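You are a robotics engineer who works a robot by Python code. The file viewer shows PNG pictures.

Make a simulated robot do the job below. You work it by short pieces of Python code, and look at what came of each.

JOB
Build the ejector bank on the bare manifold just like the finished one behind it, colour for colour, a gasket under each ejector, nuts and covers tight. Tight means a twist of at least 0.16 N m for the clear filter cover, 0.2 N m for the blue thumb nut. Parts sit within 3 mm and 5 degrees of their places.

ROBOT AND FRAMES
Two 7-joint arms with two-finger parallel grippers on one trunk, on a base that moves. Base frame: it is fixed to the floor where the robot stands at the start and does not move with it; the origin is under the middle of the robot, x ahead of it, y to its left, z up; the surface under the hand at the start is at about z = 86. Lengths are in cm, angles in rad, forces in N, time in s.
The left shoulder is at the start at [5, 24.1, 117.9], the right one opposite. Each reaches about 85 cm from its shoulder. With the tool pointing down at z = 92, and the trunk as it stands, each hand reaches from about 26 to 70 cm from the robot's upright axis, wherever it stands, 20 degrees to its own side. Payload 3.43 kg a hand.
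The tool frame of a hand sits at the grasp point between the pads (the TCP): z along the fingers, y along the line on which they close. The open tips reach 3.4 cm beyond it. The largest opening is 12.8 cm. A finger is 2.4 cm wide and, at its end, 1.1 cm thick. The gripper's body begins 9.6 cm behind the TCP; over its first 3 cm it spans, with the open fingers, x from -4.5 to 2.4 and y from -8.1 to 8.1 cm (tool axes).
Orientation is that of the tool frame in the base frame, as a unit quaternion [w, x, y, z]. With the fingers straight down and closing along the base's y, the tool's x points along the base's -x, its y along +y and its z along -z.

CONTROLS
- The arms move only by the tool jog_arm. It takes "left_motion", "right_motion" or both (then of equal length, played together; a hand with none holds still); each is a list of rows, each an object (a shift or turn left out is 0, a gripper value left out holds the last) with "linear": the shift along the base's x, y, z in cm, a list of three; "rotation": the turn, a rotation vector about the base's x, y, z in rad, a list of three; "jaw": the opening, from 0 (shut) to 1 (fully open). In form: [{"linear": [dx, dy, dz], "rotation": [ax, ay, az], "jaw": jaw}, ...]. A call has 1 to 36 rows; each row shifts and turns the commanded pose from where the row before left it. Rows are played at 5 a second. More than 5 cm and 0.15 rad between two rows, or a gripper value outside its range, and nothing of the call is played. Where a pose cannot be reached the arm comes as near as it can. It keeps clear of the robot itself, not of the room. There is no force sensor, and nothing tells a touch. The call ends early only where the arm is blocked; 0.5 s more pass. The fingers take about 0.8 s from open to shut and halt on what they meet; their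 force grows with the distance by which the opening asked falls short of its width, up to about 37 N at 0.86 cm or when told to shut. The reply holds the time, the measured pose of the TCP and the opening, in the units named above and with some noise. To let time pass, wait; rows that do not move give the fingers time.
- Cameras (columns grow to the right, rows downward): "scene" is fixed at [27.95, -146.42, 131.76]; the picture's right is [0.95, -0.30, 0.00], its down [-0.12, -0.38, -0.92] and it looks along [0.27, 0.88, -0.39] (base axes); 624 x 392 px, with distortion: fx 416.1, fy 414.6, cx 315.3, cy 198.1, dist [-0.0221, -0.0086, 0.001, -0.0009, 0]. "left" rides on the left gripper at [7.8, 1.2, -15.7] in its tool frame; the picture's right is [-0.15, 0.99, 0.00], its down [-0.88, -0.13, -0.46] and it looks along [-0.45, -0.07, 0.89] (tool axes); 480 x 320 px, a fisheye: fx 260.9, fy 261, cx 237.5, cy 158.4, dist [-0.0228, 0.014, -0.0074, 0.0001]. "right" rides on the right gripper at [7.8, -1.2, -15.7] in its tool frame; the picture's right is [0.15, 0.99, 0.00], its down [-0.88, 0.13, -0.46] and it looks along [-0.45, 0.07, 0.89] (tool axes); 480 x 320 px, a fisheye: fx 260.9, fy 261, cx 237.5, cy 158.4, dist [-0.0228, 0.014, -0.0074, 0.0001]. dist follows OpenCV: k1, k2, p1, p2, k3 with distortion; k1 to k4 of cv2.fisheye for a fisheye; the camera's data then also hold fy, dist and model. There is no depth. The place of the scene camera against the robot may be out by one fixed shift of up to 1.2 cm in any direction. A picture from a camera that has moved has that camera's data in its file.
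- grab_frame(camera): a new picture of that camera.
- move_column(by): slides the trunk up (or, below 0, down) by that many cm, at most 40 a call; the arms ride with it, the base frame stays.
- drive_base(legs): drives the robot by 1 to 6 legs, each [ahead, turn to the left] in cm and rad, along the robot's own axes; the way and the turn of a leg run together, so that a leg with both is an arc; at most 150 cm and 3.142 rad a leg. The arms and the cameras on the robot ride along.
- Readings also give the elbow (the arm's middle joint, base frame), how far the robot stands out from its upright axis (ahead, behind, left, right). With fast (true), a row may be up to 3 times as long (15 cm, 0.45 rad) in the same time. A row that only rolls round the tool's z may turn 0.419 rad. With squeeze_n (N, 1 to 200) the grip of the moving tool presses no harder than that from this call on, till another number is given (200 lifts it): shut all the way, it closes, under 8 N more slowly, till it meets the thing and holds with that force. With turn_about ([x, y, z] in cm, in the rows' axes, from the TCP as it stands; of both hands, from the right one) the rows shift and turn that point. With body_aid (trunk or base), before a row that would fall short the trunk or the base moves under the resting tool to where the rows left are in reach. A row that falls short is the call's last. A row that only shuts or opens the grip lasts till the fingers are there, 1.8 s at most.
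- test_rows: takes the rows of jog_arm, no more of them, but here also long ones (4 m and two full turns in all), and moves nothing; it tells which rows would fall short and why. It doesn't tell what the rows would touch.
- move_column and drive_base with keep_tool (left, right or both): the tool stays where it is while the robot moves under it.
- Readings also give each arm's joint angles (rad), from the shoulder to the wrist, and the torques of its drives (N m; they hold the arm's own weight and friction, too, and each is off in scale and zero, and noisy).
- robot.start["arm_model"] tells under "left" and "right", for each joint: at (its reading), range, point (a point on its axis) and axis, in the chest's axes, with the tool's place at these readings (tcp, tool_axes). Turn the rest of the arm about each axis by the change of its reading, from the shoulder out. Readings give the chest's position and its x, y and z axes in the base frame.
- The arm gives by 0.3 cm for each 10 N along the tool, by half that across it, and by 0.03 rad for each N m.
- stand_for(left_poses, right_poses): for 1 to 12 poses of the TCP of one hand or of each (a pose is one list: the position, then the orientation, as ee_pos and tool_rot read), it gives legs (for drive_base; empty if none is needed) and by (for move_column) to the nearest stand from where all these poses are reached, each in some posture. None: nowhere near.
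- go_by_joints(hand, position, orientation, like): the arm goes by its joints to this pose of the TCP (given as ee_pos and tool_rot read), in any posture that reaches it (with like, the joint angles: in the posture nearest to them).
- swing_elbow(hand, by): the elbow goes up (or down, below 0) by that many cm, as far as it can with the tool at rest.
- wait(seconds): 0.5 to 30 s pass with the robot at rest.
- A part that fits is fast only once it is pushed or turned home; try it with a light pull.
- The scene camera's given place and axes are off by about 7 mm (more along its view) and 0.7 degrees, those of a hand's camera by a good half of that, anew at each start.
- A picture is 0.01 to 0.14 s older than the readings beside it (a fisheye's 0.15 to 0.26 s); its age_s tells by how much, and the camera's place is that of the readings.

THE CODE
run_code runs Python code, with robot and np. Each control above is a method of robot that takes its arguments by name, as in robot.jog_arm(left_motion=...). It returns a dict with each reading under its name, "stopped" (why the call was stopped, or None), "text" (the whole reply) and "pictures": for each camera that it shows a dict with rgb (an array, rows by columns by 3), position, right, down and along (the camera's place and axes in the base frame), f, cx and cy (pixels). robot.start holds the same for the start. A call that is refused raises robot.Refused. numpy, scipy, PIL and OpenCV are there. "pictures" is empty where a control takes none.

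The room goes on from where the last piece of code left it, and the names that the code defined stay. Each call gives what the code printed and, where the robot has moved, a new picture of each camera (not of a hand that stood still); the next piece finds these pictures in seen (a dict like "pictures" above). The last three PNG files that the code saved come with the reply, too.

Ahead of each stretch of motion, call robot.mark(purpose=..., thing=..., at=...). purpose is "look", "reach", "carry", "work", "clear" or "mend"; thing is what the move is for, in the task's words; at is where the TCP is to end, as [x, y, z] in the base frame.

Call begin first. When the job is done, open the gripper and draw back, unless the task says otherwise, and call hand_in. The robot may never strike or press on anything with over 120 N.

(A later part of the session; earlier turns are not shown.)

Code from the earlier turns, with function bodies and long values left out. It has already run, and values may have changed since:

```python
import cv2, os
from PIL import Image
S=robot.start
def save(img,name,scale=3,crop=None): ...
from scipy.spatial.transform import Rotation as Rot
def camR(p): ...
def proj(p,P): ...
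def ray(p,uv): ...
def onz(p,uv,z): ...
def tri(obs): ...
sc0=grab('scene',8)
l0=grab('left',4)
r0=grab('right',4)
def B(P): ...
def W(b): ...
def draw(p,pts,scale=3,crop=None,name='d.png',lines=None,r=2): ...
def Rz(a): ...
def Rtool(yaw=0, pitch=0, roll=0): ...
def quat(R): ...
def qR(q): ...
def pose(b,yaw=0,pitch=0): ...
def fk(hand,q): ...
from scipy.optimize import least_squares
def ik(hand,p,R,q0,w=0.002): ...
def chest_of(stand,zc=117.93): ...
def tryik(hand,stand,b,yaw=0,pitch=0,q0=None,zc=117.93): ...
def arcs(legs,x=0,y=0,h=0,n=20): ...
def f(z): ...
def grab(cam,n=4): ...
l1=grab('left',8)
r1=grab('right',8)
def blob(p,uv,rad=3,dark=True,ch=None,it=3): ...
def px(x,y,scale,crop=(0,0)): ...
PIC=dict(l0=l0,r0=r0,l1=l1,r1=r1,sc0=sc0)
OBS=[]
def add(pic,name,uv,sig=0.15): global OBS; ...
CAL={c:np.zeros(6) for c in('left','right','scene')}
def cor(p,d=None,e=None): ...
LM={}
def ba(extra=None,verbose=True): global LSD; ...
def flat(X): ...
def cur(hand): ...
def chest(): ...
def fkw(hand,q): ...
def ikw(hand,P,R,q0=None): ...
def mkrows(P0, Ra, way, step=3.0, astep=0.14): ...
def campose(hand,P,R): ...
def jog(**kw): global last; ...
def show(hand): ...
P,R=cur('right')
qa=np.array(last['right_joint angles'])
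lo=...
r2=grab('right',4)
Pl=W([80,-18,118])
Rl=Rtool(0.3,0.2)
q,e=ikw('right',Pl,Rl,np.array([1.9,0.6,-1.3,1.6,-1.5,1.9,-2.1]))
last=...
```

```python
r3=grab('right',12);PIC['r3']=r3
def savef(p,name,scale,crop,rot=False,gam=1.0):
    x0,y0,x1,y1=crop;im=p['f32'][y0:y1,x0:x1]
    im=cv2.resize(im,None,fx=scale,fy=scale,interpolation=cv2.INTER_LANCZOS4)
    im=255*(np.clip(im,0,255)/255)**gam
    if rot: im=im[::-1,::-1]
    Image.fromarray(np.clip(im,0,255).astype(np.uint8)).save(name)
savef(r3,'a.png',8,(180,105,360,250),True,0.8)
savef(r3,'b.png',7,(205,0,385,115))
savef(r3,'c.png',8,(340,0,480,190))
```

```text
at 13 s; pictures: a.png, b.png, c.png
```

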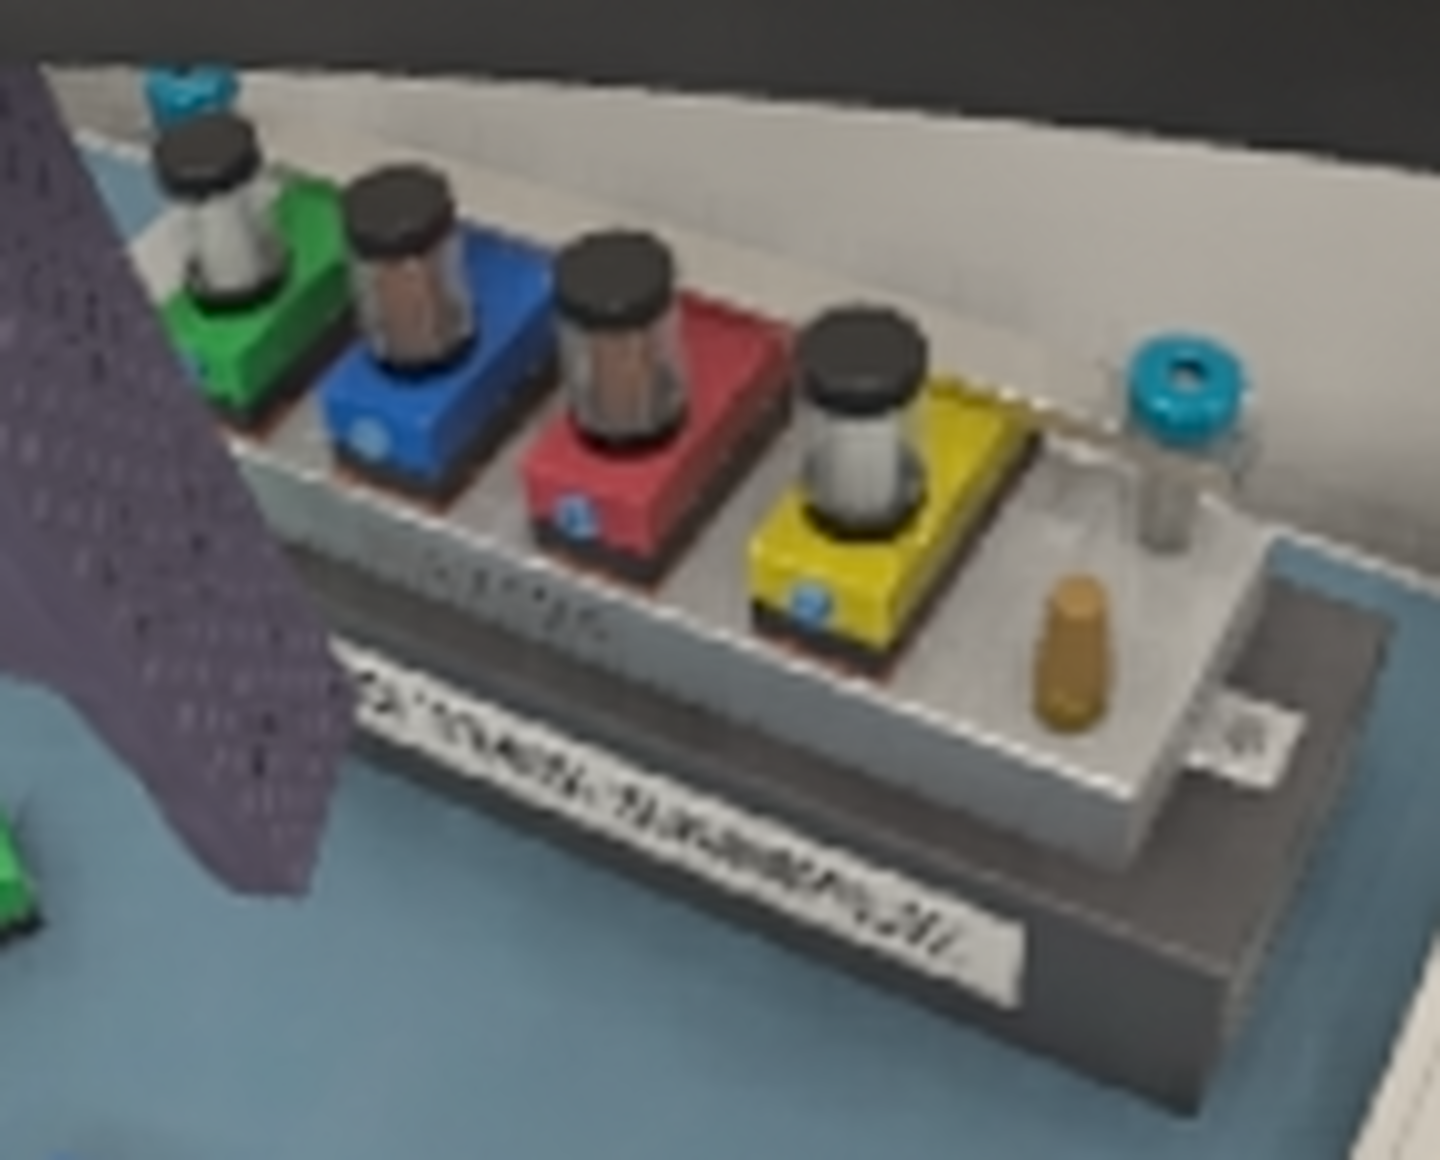

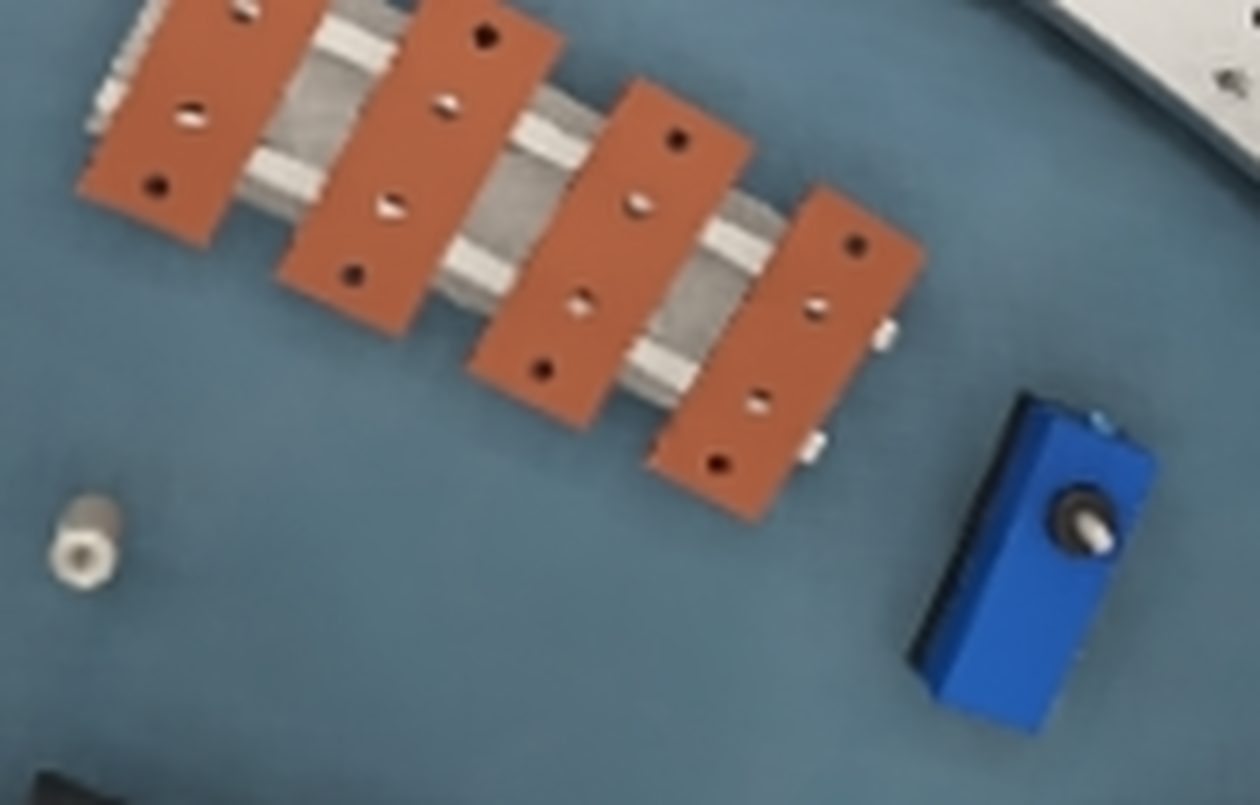

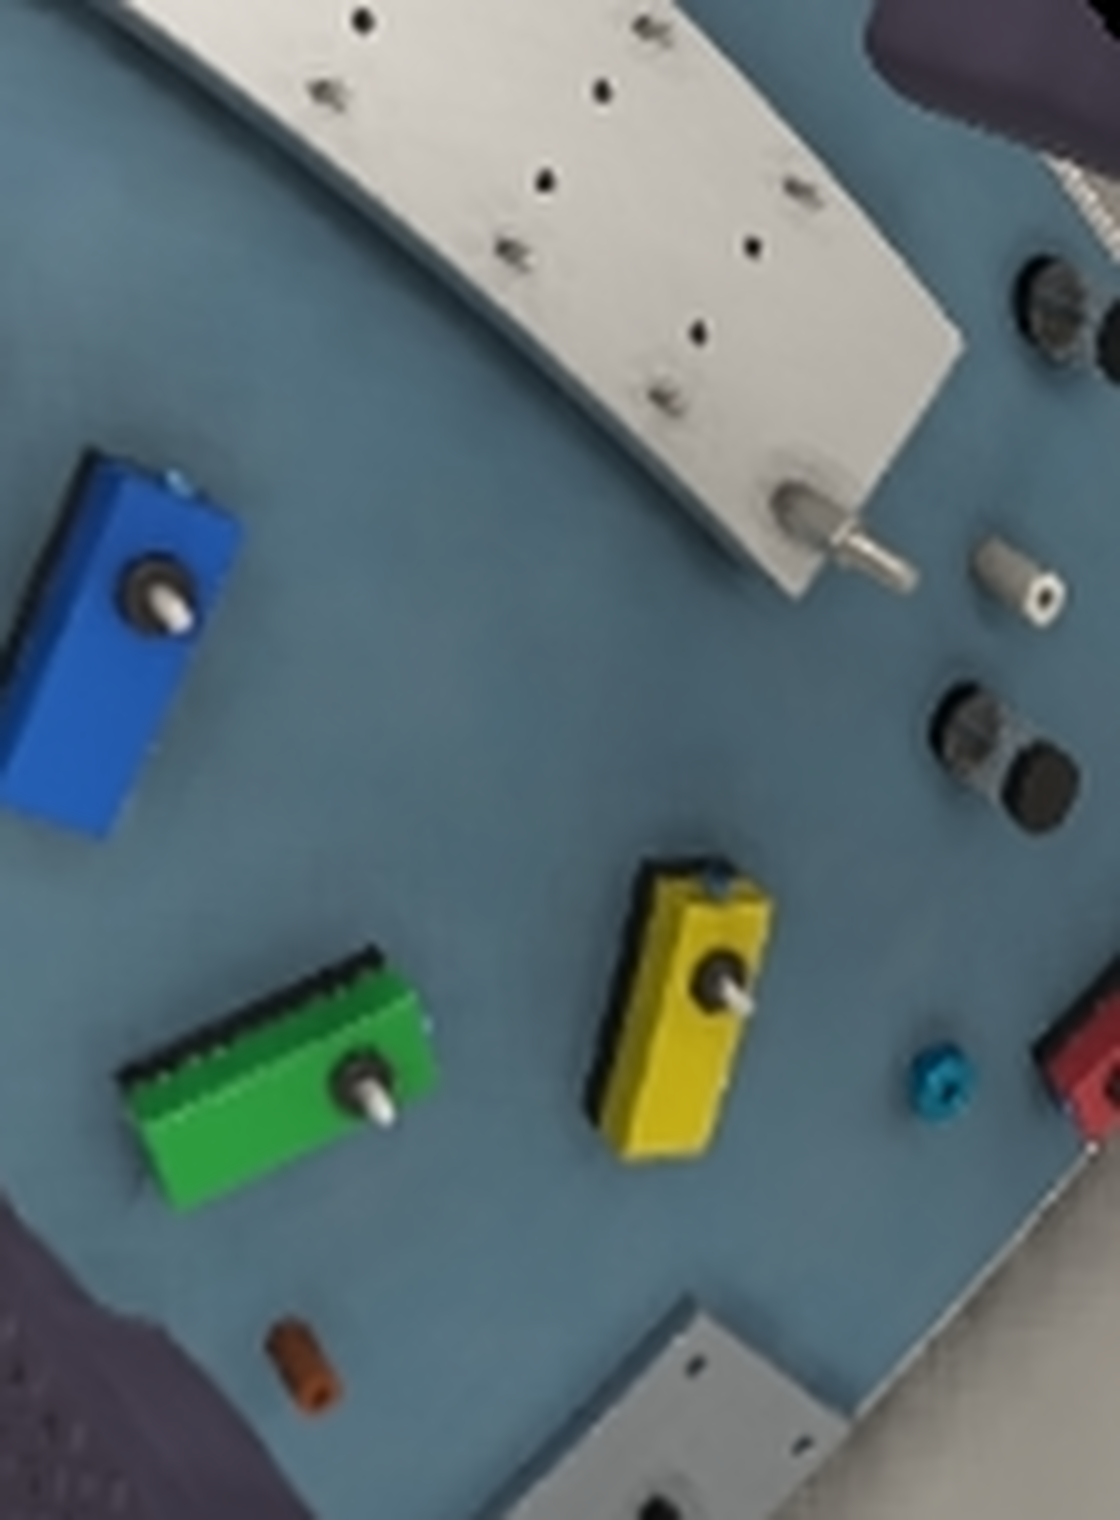

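```python
def auto(pic,names,rad=None,size=0.45,maxshift=2.5,minc=25,**kw):
    p=PIC[pic];q=cor(p);out=[]
    for n in names:
        uv=proj(q,LM[n])[0]
        rr=rad or max(2.5,size*0.5*261/np.linalg.norm(LM[n]-q['position'])+1.6)
        m=rr+3.5
        if not(m<uv[0]<479-m and m<uv[1]<319-m): continue
        try: c=blob(p,uv,rr,**kw)
        except Exception: continue
        if not np.all(np.isfinite(c)): continue
        g=p['rgb'].astype(float);g=g.mean(2) if kw.get('ch') is None else g@np.array(kw['ch'])
        if kw.get('dark',True)==False: g=-g
        ring=[g[int(round(c[1]+(rr+0.7)*np.sin(a))),int(round(c[0]+(rr+0.7)*np.cos(a)))] for a in np.arange(0,6.28,0.5)]
        con=np.min(ring)-g[int(round(c[1])),int(round(c[0]))]
        ok=np.linalg.norm(c-uv)<maxshift and con>minc
        out.append((n,(c-uv).round(2).tolist(),int(con),ok))
        if ok: add(pic,n,c)
    return out
PORTS=['pf1','pb1','pf2','pb2','pf3','pb3','pf4','pb4']
print(auto('r2',PORTS+['barA'],minc=15));print(auto('r3',PORTS,minc=15,rad=2.2))
RED=[1,0,0]
add('r1','barB',blob(r1,px(103,837,5,(0+230,20)),3));add('r3','barB',blob(r3,px(464,127,3),3))
for n,q in dict(g1b=(157,186),g2f=(486,36),g2b=(353,275),g3f=(678,139),g3b=(542,370),g4f=(856,245),g4b=(718,463)).items(): add('r3',n,blob(r3,px(*q,7,(205,0)),3,ch=RED),0.25)
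for n,q in dict(g1f=(155,476),g2b=(262,600),g3f=(355,481),g3b=(359,604),g4f=(461,484),g4b=(461,609)).items(): add('l1',n,blob(l1,px(*q,4,(100,10)),3,ch=RED),0.25)
for n,q in dict(g2f=(629,650),g3f=(727,691),g4f=(814,725)).items(): add('r1',n,blob(r1,px(*q,5,(230,20)),2.5,ch=RED),0.3)
for n,q in dict(g1f=(553,607),g2f=(624,634),g3f=(693,660),g4f=(760,684)).items(): add('r0',n,blob(r0,px(*q,3),2.5,ch=RED),0.3)
s=ba(flat)
for n in LM: print(n,B(LM[n]),LSD[n])
savef(r2,'a.png',5,(220,0,480,260))
```

```text
[('pf1', [-0.91, 0.69], 140, np.True_), ('pb1', [-0.79, 0.67], 133, np.True_), ('pf2', [-0.89, 0.74], 138, np.True_), ('pb2', [-0.81, 0.64], 133, np.True_), ('pf3', [-0.72, 0.65], 96, np.True_), ('pb3', [-0.93, 0.84], 111, np.True_), ('pf4', [-0.63, 0.49], 106, np.True_), ('pb4', [-0.9, 0.71], 96, np.True_), ('barA', [-1.04, 0.9], 175, np.True_)]
[('pf3', [-1.02, 0.48], 159, np.True_), ('pb3', [-1.1, 0.36], 160, np.True_), ('pf4', [-1.17, 0.38], 142, np.True_), ('pb4', [-1.19, 0.28], 144, np.True_)]
left rot mrad [-3.589 -0.685 -7.834] t [-0.047  0.381  0.236] sd [3.315 2.904 2.001] [0.222 0.249 0.209]
right rot mrad [4.965 1.42  2.616] t [ 0.04  -0.015 -0.079] sd [2.435 1.778 1.668] [0.212 0.201 0.215]
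scene rot mrad [ 0. -0. -0.] t [-0. -0.  0.] sd [10. 10. 10.] [0.8 0.8 0.8]
  l0 5 rms 0.16 max 0.36 barA e [-0.1 -0.   0.6] [ 0.  0. -0.]
  l1 15 rms 0.05 max 0.09 g4f e [-0.1 -0.1 -0.2] [ 0.   -0.01 -0.  ]
  r0 10 rms 0.07 max 0.14 g4f e [ 0.2 -0.6 -0.8] [ 0.01 -0.    0.01]
  r1 13 rms 0.07 max 0.16 g4f e [-1.7 -0.3 -0.4] [ 0.01 -0.02 -0.01]
  r2 9 rms 0.08 max 0.17 pf4 e [0.8 1.6 0.4] [-0.02  0.02 -0.  ]
  r3 11 rms 0.05 max 0.15 g4f e [ 0.6 -0.1  0.9] [-0.    0.01  0.01]
barA [ 56.549 -30.508  86.993] [0.247 0.223 0.249]
pb1 [59.843 -7.129 89.185] [0.251 0.226 0.242]
pb2 [59.843 -1.161 89.185] [0.255 0.23  0.242]
pb3 [59.847  4.817 89.185] [0.259 0.235 0.242]
pb4 [59.86  10.795 89.185] [0.263 0.242 0.242]
pf1 [57.049 -7.113 89.185] [0.249 0.225 0.242]
pf2 [57.054 -1.148 89.185] [0.252 0.229 0.242]
pf3 [57.063  4.821 89.186] [0.256 0.235 0.242]
pf4 [57.063 10.794 89.185] [0.26  0.241 0.242]
barB [ 85.367 -32.821  87.003] [0.271 0.238 0.276]
g1f [ 70.986 -21.916  87.714] [0.267 0.238 0.283]
g2b [ 77.784 -16.785  87.603] [0.268 0.235 0.297]
g2f [ 70.969 -16.769  87.761] [0.26  0.231 0.263]
g3b [ 77.763 -11.59   87.65 ] [0.27  0.237 0.29 ]
g3f [ 70.988 -11.574  87.712] [0.261 0.232 0.255]
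g4b [77.783 -6.411 87.594] [0.274 0.239 0.288]
g4f [70.958 -6.4   87.748] [0.264 0.235 0.257]
at 13 s; pictures: a.png
```

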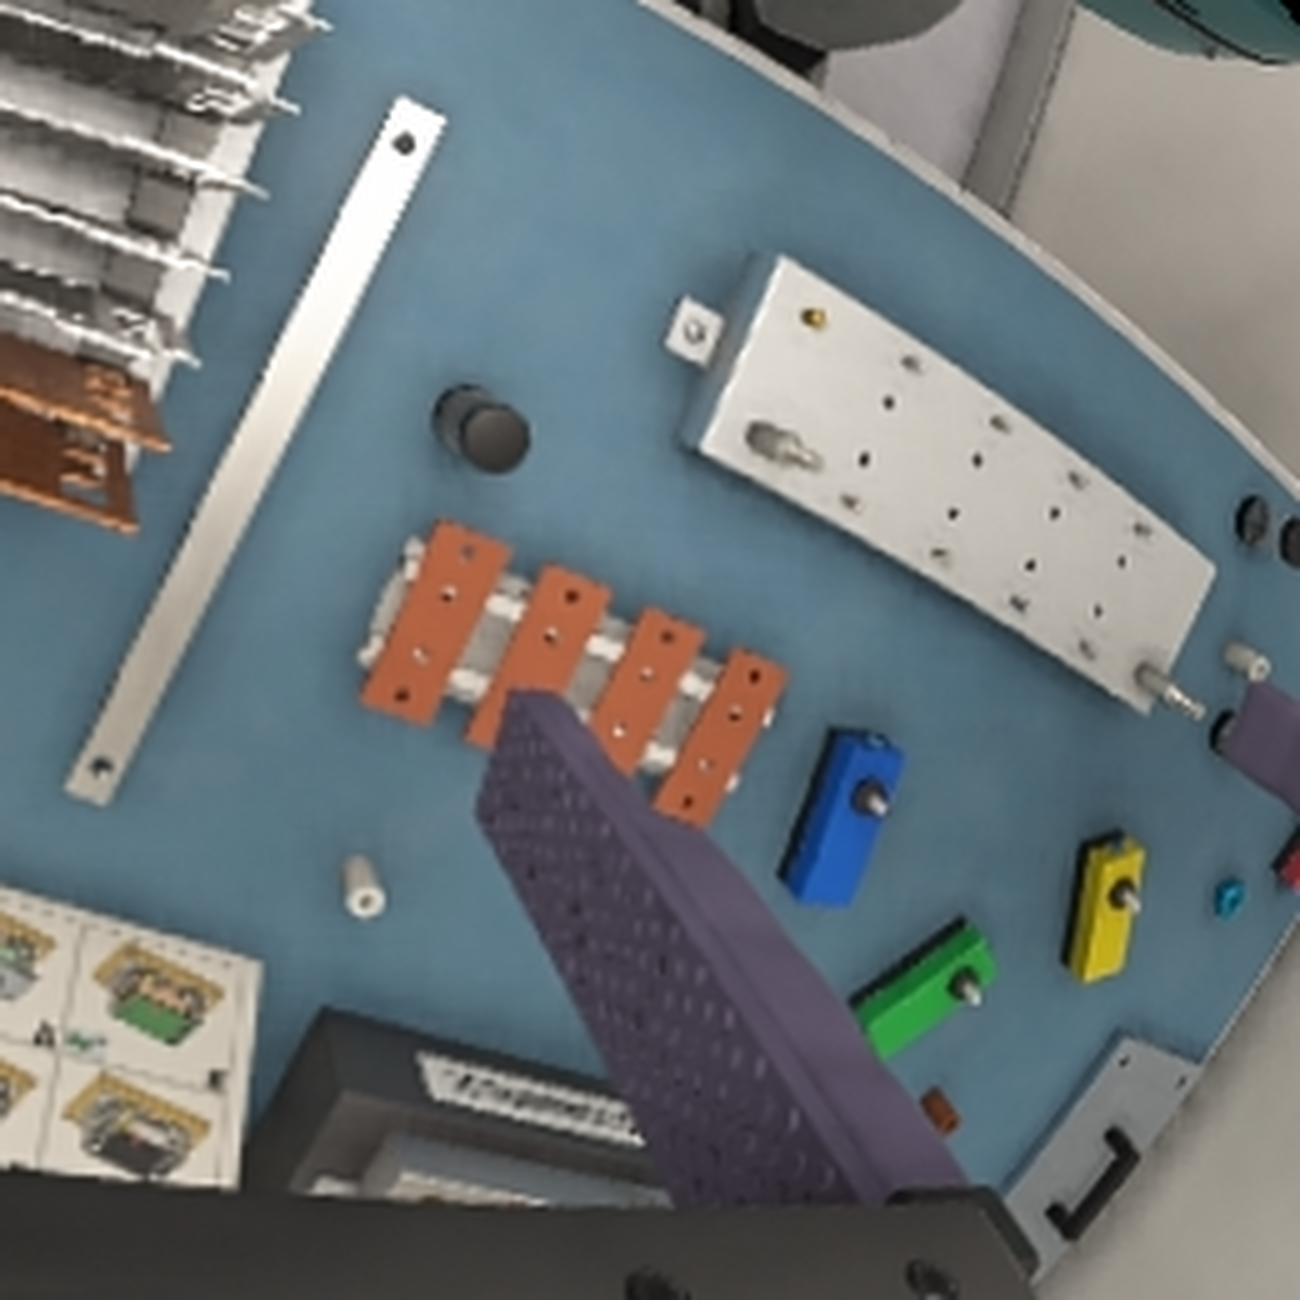

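```python
MNT={}
for h,s_ in(('left',1),('right',-1)):
    Ms=[];ts=[]
    for rep,pk in ((S,PIC['l0' if h=='left' else 'r0']),):
        R0_=qR(rep[h+'_tool_rot']);Ms.append(R0_.T@camR(pk));ts.append(R0_.T@(pk['position']-np.array(rep[h+'_ee_pos'])))
    R0_=qR(last[h+'_tool_rot']);pk=grab(h,1);Ms.append(R0_.T@camR(pk));ts.append(R0_.T@(pk['position']-np.array(last[h+'_ee_pos'])))
    print(h,ts,Ms)
for h,k in(('right','r3'),('left','l1')):
    p=PIC[k]
    savef(p,h+'_f.png',8,(125,95,360,170))
```

```text
left [array([  7.808,   1.206, -15.85 ]), array([  7.683,   1.309, -15.82 ])] [array([[-0.147, -0.88 , -0.452],
       [ 0.989, -0.13 , -0.068],
       [ 0.001, -0.457,  0.889]]), array([[-0.145, -0.88 , -0.451],
       [ 0.989, -0.129, -0.067],
       [ 0.001, -0.456,  0.89 ]])]
right [array([  7.621,  -1.039, -15.597]), array([  7.571,  -1.315, -15.564])] [array([[ 0.148, -0.879, -0.453],
       [ 0.989,  0.133,  0.065],
       [ 0.003, -0.457,  0.889]]), array([[ 0.146, -0.881, -0.45 ],
       [ 0.989,  0.13 ,  0.067],
       [-0.001, -0.455,  0.89 ]])]
at 13 s; pictures: right_f.png, left_f.png
```

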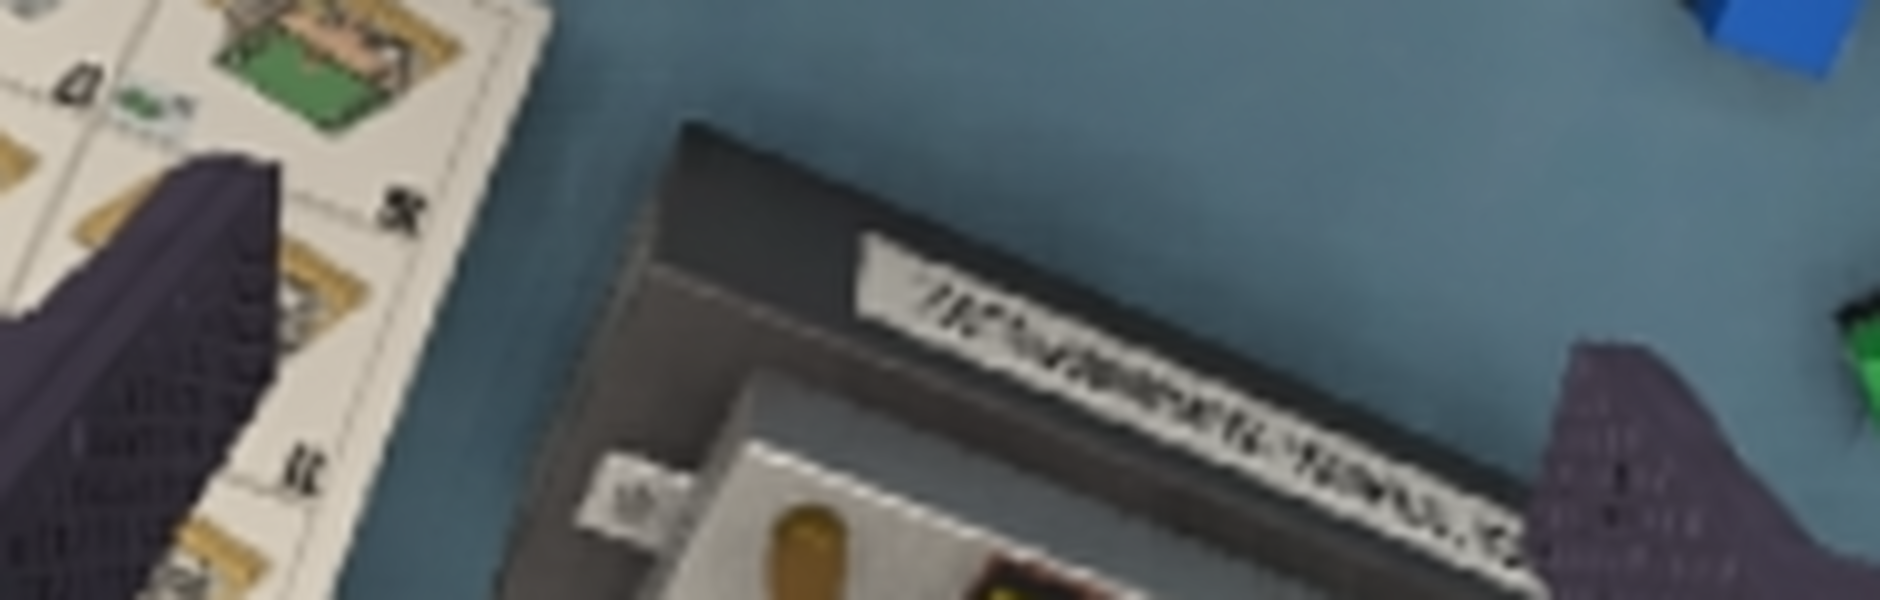

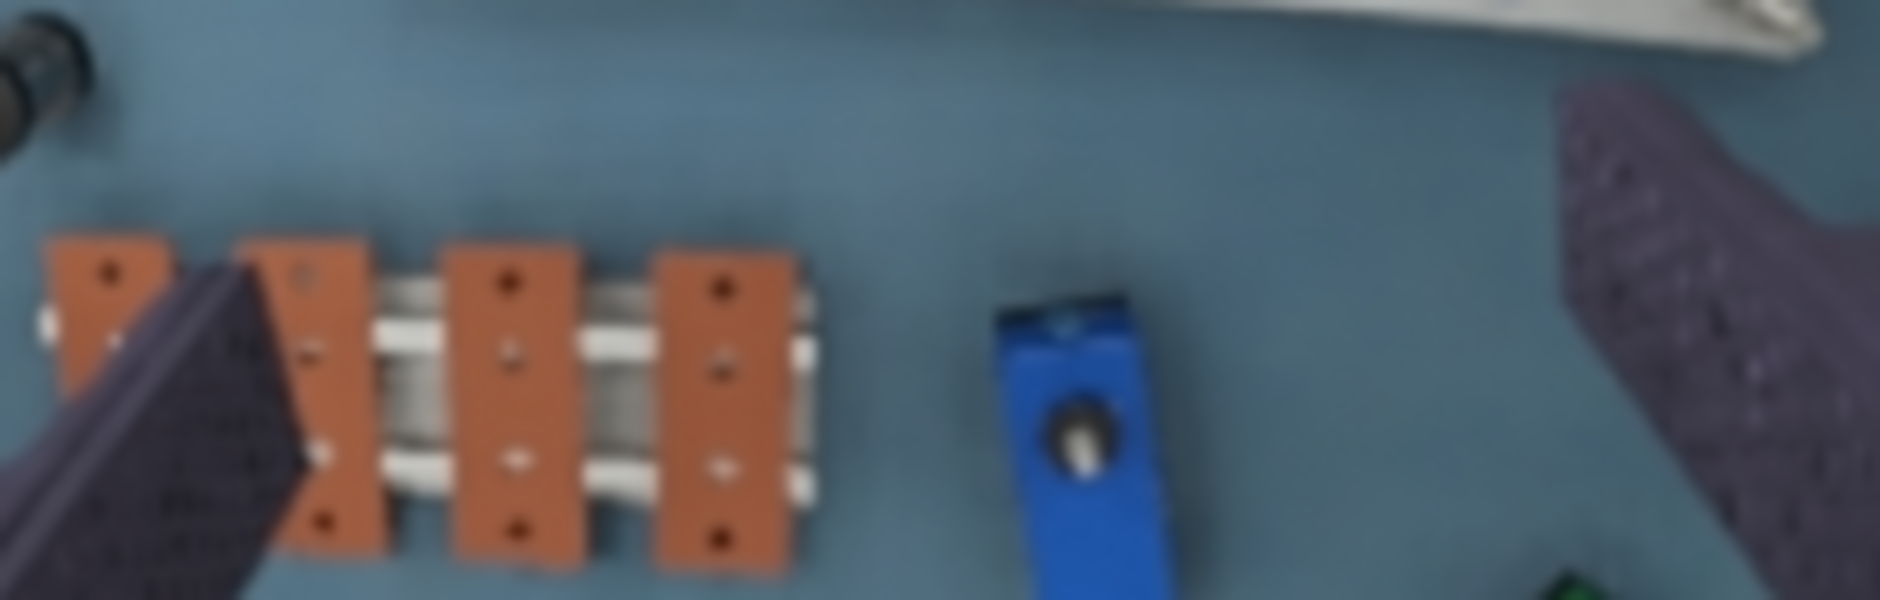

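```python
pk=grab('left',1);print(l1['position'],pk['position']); print(camR(l1)-camR(pk))
print(S['pictures']['left']['position'],l0['position'],S['pictures']['right']['position'],r0['position'])
print(seen['right']['position'],r3['position'])
for i in range(4):
    r=robot.wait(seconds=0.5)
    out=[]
    for h in('left','right'):
        pk=grab(h,1);R_=qR(r[h+'_tool_rot']);out+=[r[h+'_ee_pos'],r[h+'_tool_rot'],pk['position'],R_.T@(pk['position']-np.array(r[h+'_ee_pos']))]
    print(out,r['chest position'],r['robot x, y, heading'])
last=r
```

```text
[ 49.19 -18.04 134.01] [ 49.18 -18.05 134.01]
[[-0.  0. -0.]
 [ 0.  0. -0.]
 [-0. -0. -0.]]
[ 29.13   6.35 134.15] [ 29.13   6.35 134.15] [ 29.36 -35.98 129.16] [ 29.36 -35.98 129.16]
[ 60.42 -42.07 131.71] [ 60.42 -42.07 131.71]
[[56.65, -20.24, 118.19], [0.0, 0.058, 0.998, 0.0], array([ 49.19, -18.05, 134.01]), array([  7.663,   1.311, -15.82 ]), [70.97, -40.85, 117.97], [0.101, 0.001, 0.995, 0.0], array([ 60.45, -42.02, 131.79]), array([  7.526,  -1.188, -15.652])] [19.41, -20.97, 117.72] [19.4, -20.81, -0.114]
[[56.66, -20.24, 118.19], [0.0, 0.058, 0.998, 0.0], array([ 49.19, -18.05, 134.01]), array([  7.673,   1.31 , -15.82 ]), [70.97, -40.86, 117.96], [0.101, 0.001, 0.995, 0.0], array([ 60.45, -42.03, 131.78]), array([  7.526,  -1.188, -15.652])] [19.41, -20.97, 117.72] [19.4, -20.81, -0.114]
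[[56.66, -20.23, 118.19], [0.0, 0.058, 0.998, 0.0], array([ 49.19, -18.05, 134.01]), array([  7.672,   1.3  , -15.82 ]), [70.97, -40.86, 117.96], [0.101, 0.002, 0.995, 0.0], array([ 60.45, -42.03, 131.78]), array([  7.524,  -1.206, -15.652])] [19.41, -20.97, 117.72] [19.4, -20.81, -0.114]
[[56.66, -20.24, 118.19], [0.0, 0.058, 0.998, 0.0], array([ 49.19, -18.05, 134.01]), array([  7.673,   1.31 , -15.82 ]), [70.97, -40.86, 117.96], [0.101, 0.001, 0.995, 0.0], array([ 60.45, -42.02, 131.78]), array([  7.526,  -1.178, -15.652])] [19.41, -20.97, 117.72] [19.4, -20.81, -0.114]
at 15 s; pictures: scene
```

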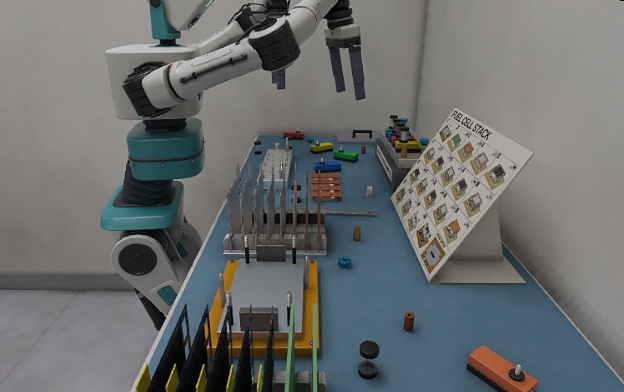

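```python
r4=grab('right',6);PIC['r4']=r4
print(Rot.from_matrix(camR(r4)@camR(r3).T).as_rotvec()*1000, r4['position']-r3['position'])
for o in OBS:
    if o[0]=='r3' and o[1] in LM:
        ch=RED if o[1][0]=='g' else None
        c=blob(r4,o[2],3 if o[1][0]!='p' else 2.2,ch=ch)
        print(o[1],'seen shift',(c-o[2]).round(2),'predicted',(proj(r4,LM[o[1]])-proj(r3,LM[o[1]]))[0].round(2))
```

```text
[ 1.546 -3.363  1.656] [0.03 0.05 0.07]
pf3 seen shift [-0.31  0.03] predicted [-0.57 -0.92]
pb3 seen shift [-0.32  0.09] predicted [-0.59 -0.95]
pf4 seen shift [-0.19  0.11] predicted [-0.56 -0.88]
pb4 seen shift [-0.3   0.08] predicted [-0.59 -0.92]
barB seen shift [-0.42 -0.2 ] predicted [-0.54 -1.22]
g2f seen shift [-0.29 -0.04] predicted [-0.61 -1.14]
g2b seen shift [-0.28 -0.01] predicted [-0.63 -1.21]
g3f seen shift [-0.3   0.01] predicted [-0.63 -1.14]
g3b seen shift [-0.45 -0.07] predicted [-0.66 -1.2 ]
g4f seen shift [-0.4  -0.04] predicted [-0.65 -1.12]
g4b seen shift [-0.29 -0.03] predicted [-0.67 -1.19]
at 15 s; pictures: none, as the robot has not moved
```

```python
def mountR(h):
    s=1 if h=='left' else -1
    al=np.array([-0.4515,-0.0675*s,0.8895]);rt=np.array([-0.147*s,0.989,0.0]);al/=np.linalg.norm(al);rt-=al*(al@rt);rt/=np.linalg.norm(rt)
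    return np.stack([rt,np.cross(al,rt),al],1)
def toolcam(h,t,d=None):
    d=CAL[h][:3] if d is None else d
    p0=PIC['l0'];q={k:p0[k] for k in('f','fy','cx','cy','dist','model')};q['cam']=h;q['position']=np.array(t,float)
    q['right'],q['down'],q['along']=(mountR(h)@Rot.from_rotvec(d).as_matrix()).T;return q
TIP=dict(right=[px(*q,8,(125,95)) for q in[(279,163),(278,365),(1573,346),(1530,530)]],left=[px(*q,8,(125,95)) for q in[(253,262),(311,466),(1556,90),(1562,295)]])
for h in TIP:
    s_=1 if h=='left' else -1
    def f(x):
        P=[[x[3],-6.4,3.4],[-x[3],-6.4,3.4],[x[3],6.4,3.4],[-x[3],6.4,3.4]]
        return (proj(toolcam(h,x[:3]),P)-np.array(TIP[h])).ravel()
    s=least_squares(f,[7.8,1.2*s_,-15.7,1.1]);print(h,s.x,s.fun.round(2),'BA t in tool',mountR(h)@CAL[h][3:])
for o in list(OBS):
    if o[0]=='r3':
        add('r4',o[1],blob(r4,o[2],3 if o[1][0]!='p' else 2.2,ch=RED if o[1][0]=='g' else None),o[3])
OBS=[o for o in OBS if o[0]!='r3']
PIC['r1']['loose']=2;PIC['r2']['loose']=2
s=ba(flat)
for h in TIP: print('BA t in tool',h,mountR(h)@CAL[h][3:])
```

```text
right [  7.534  -1.406 -15.138   1.042] [ 0.31  0.3  -0.34 -0.1   0.7  -0.11 -0.68 -0.11] BA t in tool [ 0.055  0.032 -0.063]
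left [  7.06    1.024 -15.322   1.103] [ 0.16  0.06 -0.26 -0.7   0.09 -0.1  -0.02  0.72] BA t in tool [-0.435 -0.113  0.036]
left rot mrad [-3.736  0.366 -8.518] t [0.066 0.417 0.056] sd [3.367 2.979 2.069] [0.226 0.261 0.212]
right rot mrad [3.312 1.97  1.958] t [ 0.092 -0.031 -0.227] sd [2.545 1.988 1.792] [0.218 0.211 0.22 ]
scene rot mrad [ 0. -0. -0.] t [-0. -0. -0.] sd [10. 10. 10.] [0.8 0.8 0.8]
  l0 5 rms 0.16 max 0.34 barA e [0.1 0.4 0.6] [-0.    0.01 -0.  ]
  l1 15 rms 0.05 max 0.11 g4f e [-0.4 -0.5 -0.3] [ 0.   -0.01  0.  ]
  r0 10 rms 0.07 max 0.14 g4f e [ 0.3 -0.6 -0.6] [0.01 0.   0.  ]
  r1 13 rms 0.07 max 0.19 g4f e [-1.8 -1.3 -0.5] [ 0.02 -0.04 -0.01]
  r2 9 rms 0.08 max 0.15 pb3 e [ 0.8  1.1 -0. ] [-0.01  0.02 -0.01]
  r4 11 rms 0.05 max 0.18 g4f e [-0.1  0.9  0.7] [-0.01  0.    0.  ]
BA t in tool right [ 0.144  0.071 -0.187]
BA t in tool left [-0.402  0.007 -0.14 ]
at 15 s; pictures: none, as the robot has not moved
```

```python
def T(*obs):
    X,e=tri([(cor(PIC[k]),uv) for k,uv in obs]);return B(X).round(2),np.abs(e).max()
c3=lambda x,y:('r4',px(x,y,8,(340,0))+[-0.3,0]); b3=lambda x,y:('r4',px(x,y,7,(205,0))+[-0.3,0]); a2=lambda x,y:('r2',px(x,y,5,(220,0))); a1=lambda x,y:('l1',px(x,y,4,(100,10))); q1=lambda x,y:('r1',px(x,y,5,(230,20)))
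print('blue',T(b3(1060,415),a1(606,520)),T(b3(1157,462),a1(668,514),a2(903,757)),T(b3(1038,735),a1(688,661),a2(848,906)),T(b3(935,700),a1(624,667),a2(805,902)))
print('blue spigot tip',T(b3(1103,543),a1(644,567),a2(879,803)))
print('blue bottom corner',T(b3(1025,392),a1(599,495),a2(832,728)))
def Zp(o,z): return B(onz(cor(PIC[o[0]]),o[1],z)[0]).round(2)
for z in(89.0,):
    print('yellow',[Zp(c3(*q),z) for q in[(683,905),(772,900),(703,1155),(622,1160)]])
    print('yellow',[Zp(a2(*q),z) for q in[(1108,853),(1143,850),(1117,978),(1087,982)]])
    print('green',[Zp(c3(*q),z) for q in[(410,997),(440,1090),(183,1210),(140,1125)]])
    print('green',[Zp(a1(*q),z) for q in[(905,645),(936,680),(832,785),(796,752)]])
    print('red',[Zp(a1(*q),z) for q in[(1405,347),(1428,360),(1378,492),(1355,485)]])
print('white1',T(c3(1044,598),a1(1161,268)));print('white2',T(b3(83,557),a1(222,754),a2(366,901)))
print('coverD',T(c3(1040,786),a1(1211,366)));print('coverB',T(a2(497,439),a1(89,397),q1(564,487)));print('coverA',T(a1(1134,112),('l0',px(787,498,3)),('r0',px(1233,608,3))))
print('nut1',T(c3(945,1090),a1(1273,518)));print('brown1',Zp(c3(318,1392),88.7))
print('stud2 tip',T(c3(908,580),a1(1000,354),a2(1198,712)),'stud1 tip',T(a1(297,309),a2(815,460),q1(910,517)))
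print('brass',T(a1(317,161),a2(817,318),q1(910,346)))
print('pin f1',Zp(a1(448,149),89.5),Zp(a1(445,304),89.5),Zp(a1(868,180),89.5),Zp(a1(851,331),89.5))
print('manifold corners',[Zp(a1(*q),89.2) for q in[(272,126),(1026,179),(1005,367),(276,323)]])
print('gasket corners',[Zp(b3(*q),87.85) for q in[(640,77),(755,143),(586,432),(467,368)]])
print('rails',[Zp(b3(*q),87.6) for q in[(565,127),(550,160),(490,252),(472,285)]])
```

```text
blue (array([71.88,  0.58, 88.91]), np.float64(1.0)) (array([71.33,  3.51, 89.03]), np.float64(1.0)) (array([79.48,  5.4 , 89.01]), np.float64(0.2)) (array([79.99,  2.15, 89.23]), np.float64(1.0))
blue spigot tip (array([73.74,  2.62, 90.2 ]), np.float64(1.0))
blue bottom corner (array([71.87,  0.47, 86.41]), np.float64(0.4))
yellow [array([71.55, 22.35, 89.  ]), array([69.61, 25.18, 89.  ]), array([76.89, 30.17, 89.  ]), array([78.61, 27.35, 89.  ])]
yellow [array([70.84, 22.21, 89.  ]), array([69.69, 25.21, 89.  ]), array([77.43, 30.33, 89.  ]), array([78.41, 27.63, 89.  ])]
green [array([78.47, 16.31, 89.  ]), array([80.15, 19.43, 89.  ]), array([87.14, 14.89, 89.  ]), array([85.59, 11.77, 89.  ])]
green [array([78.12, 16.85, 89.  ]), array([80.21, 19.14, 89.  ]), array([87.3 , 14.58, 89.  ]), array([85.05, 12.05, 89.  ])]
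red [array([57.86, 46.01, 89.  ]), array([58.24, 48.43, 89.  ]), array([66.79, 47.04, 89.  ]), array([66.58, 44.74, 89.  ])]
white1 (array([56.82, 26.88, 89.2 ]), np.float64(0.1))
white2 (array([ 87.03, -19.57,  88.91]), np.float64(0.2))
coverD (array([61.  , 30.29, 90.39]), np.float64(0.1))
coverB (array([ 65.94, -23.7 ,  90.51]), np.float64(0.5))
coverA (array([49.6 , 23.33, 90.3 ]), np.float64(0.3))
nut1 (array([69.81, 40.16, 87.38]), np.float64(0.0))
brown1 [90.31 24.4  88.7 ]
stud2 tip (array([61.24, 16.29, 94.38]), np.float64(0.4)) stud1 tip (array([ 61.16, -12.48,  93.99]), np.float64(0.6))
brass (array([ 55.59, -12.52,  89.93]), np.float64(0.2))
pin f1 [55.07 -7.01 89.5 ] [61.9  -6.97 89.5 ] [55.04 10.99 89.5 ] [61.94 11.03 89.5 ]
manifold corners [array([ 54.  , -14.71,  89.2 ]), array([53.85, 18.68, 89.2 ]), array([62.87, 19.07, 89.2 ]), array([ 62.92, -14.65,  89.2 ])]
gasket corners [array([ 70.11, -13.  ,  87.85]), array([70.1 , -9.79, 87.85]), array([78.72, -9.69, 87.85]), array([ 78.66, -13.12,  87.85])]
rails [array([ 72.11, -13.91,  87.6 ]), array([ 73.02, -13.82,  87.6 ]), array([ 75.78, -13.99,  87.6 ]), array([ 76.74, -13.97,  87.6 ])]
at 15 s; pictures: none, as the robot has not moved
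```

```python
def dense(P0,Ra,way,blend):
    Ps=[np.array(P0,float)];RV=[np.zeros(3)];Rs=[Ra]
    for w in way: Ps.append(np.array(w[0],float));Rs.append(w[1])
    # piecewise parameter t in [0,n]; rounded corners by quadratic blending
    n=len(way)
    def at(t):
        i=min(int(t),n-1);a=t-i
        rv=Rot.from_matrix(Rs[i+1]@Rs[i].T).as_rotvec()
        return Ps[i]*(1-a)+Ps[i+1]*a,Rot.from_rotvec(rv*a).as_matrix()@Rs[i]
    L=[max(np.linalg.norm(Ps[i+1]-Ps[i]),1e-6) for i in range(n)]
    ts=np.linspace(0,n,60*n+1);out=[]
    for t in ts:
        P,R=at(t)
        for c in range(1,n):
            b=way[c-1][2] if len(way[c-1])>2 else blend
            a0=min(0.5,b/L[c-1]);a1=min(0.5,b/L[c])
            if b>0 and c-a0<t<c+a1:
                s=(t-(c-a0))/a0*0.5 if t<c else 0.5+(t-c)/a1*0.5
                P=(1-s)**2*at(c-a0)[0]+2*s*(1-s)*Ps[c]+s*s*at(c+a1)[0]
        out.append((P,R))
    return out
def plan(hand,way,jaw=None,v=3.5,w=0.13,blend=3.0,n=None,jt=(0,0.6),start=None,ramp=2):
    P0,Ra=cur(hand) if start is None else start
    D=dense(P0,Ra,way,blend)
    cost=np.r_[0,np.cumsum([max(np.linalg.norm(b[0]-a[0])/v,Rot.from_matrix(b[1]@a[1].T).magnitude()/w,1e-9) for a,b in zip(D[:-1],D[1:])])]
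    def prof(N):
        k=np.arange(N)+0.5;return np.minimum(1,np.minimum(k,N-k)/ramp) if ramp>0 else np.ones(N)
    N=1
    while prof(N).sum()<cost[-1]: N+=1
    if n: N=max(N,n)
    s=np.r_[0,np.cumsum(prof(N))];s=s/s[-1]*cost[-1]
    idx=np.interp(s,cost,np.arange(len(D)));pts=[]
    for x in idx:
        i=min(int(x),len(D)-2);a=x-i
        pts.append((D[i][0]*(1-a)+D[i+1][0]*a,Rot.from_rotvec(a*Rot.from_matrix(D[i+1][1]@D[i][1].T).as_rotvec()).as_matrix()@D[i][1]))
    rows=[dict(linear=(b[0]-a[0]).tolist(),rotation=Rot.from_matrix(b[1]@a[1].T).as_rotvec().tolist()) for a,b in zip(pts[:-1],pts[1:])]
    if jaw is not None:
        rows[min(N-1,int(jt[0]*N))]['jaw']=float(np.clip(jaw/12.8,0,1))
    return rows
def pad(a,b):
    z=lambda:dict(linear=[0,0,0],rotation=[0,0,0])
    n=max(len(a),len(b));return a+[z() for _ in range(n-len(a))],b+[z() for _ in range(n-len(b))]
def settle(t=0.6):
    global last
    last=robot.wait(seconds=t)
def go(left=None,right=None,rest=0.6,**kw):
    if left is not None and right is not None: left,right=pad(left,right)
    a={}
    if left is not None:a['left_motion']=left
    if right is not None:a['right_motion']=right
    r=jog(**a,**kw)
    if 'short' in r['text']: print(r['text'])
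    if rest: settle(rest)
    for h,x in(('left',left),('right',right)):
        if x is not None: show(h)
def test(left=None,right=None):
    if left is not None and right is not None: left,right=pad(left,right)
    a={}
    if left is not None:a['left_motion']=left
    if right is not None:a['right_motion']=right
    t=robot.test_rows(**a)['text'];print(len(left or right),t);return 'short' not in t
rr=plan('right',[(W([74.4,-21.9,101]),Rtool()),(W([74.4,-21.9,95.5]),Rtool())],jaw=4.2,jt=(0.3,))
ll=plan('left',[(W([72.5,25.2,104]),Rtool(0.61)),(W([74.1,26.3,98.5]),Rtool(0.61))],jaw=6.0,jt=(0.3,))
if test(ll,rr):
    robot.mark(purpose='reach',thing='the first gasket (right hand) and the yellow ejector (left hand)',at=W([74.4,-21.9,95.5]).tolist())
    go(ll,rr)
    PIC['r5']=r5=grab('right',6);PIC['l2']=l2=grab('left',8)
    savef(r5,'a.png',4,(80,0,400,240));savef(l2,'b.png',3,(0,0,480,280))
```

```text
14 every row is in reach
left B [73.89 26.34 98.48] rot [-0.002  0.002  0.61 ] w 6.04 q [ 1.76  0.75 -1.74  1.27  1.71 -1.57  0.93] tq [14.96, -0.36, 5.15, -0.7, 0.0, -0.03, 0.03] t 18.4
right B [ 74.52 -22.02  95.32] rot [-0.002  0.002  0.   ] w 4.21 q [ 1.62  0.66 -1.6   1.7  -1.53  1.57 -1.92] tq [12.44, -0.49, 5.87, -0.34, -0.03, 0.0, 0.04] t 18.4
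at 18 s; pictures: scene, right, left, a.png, b.png
```

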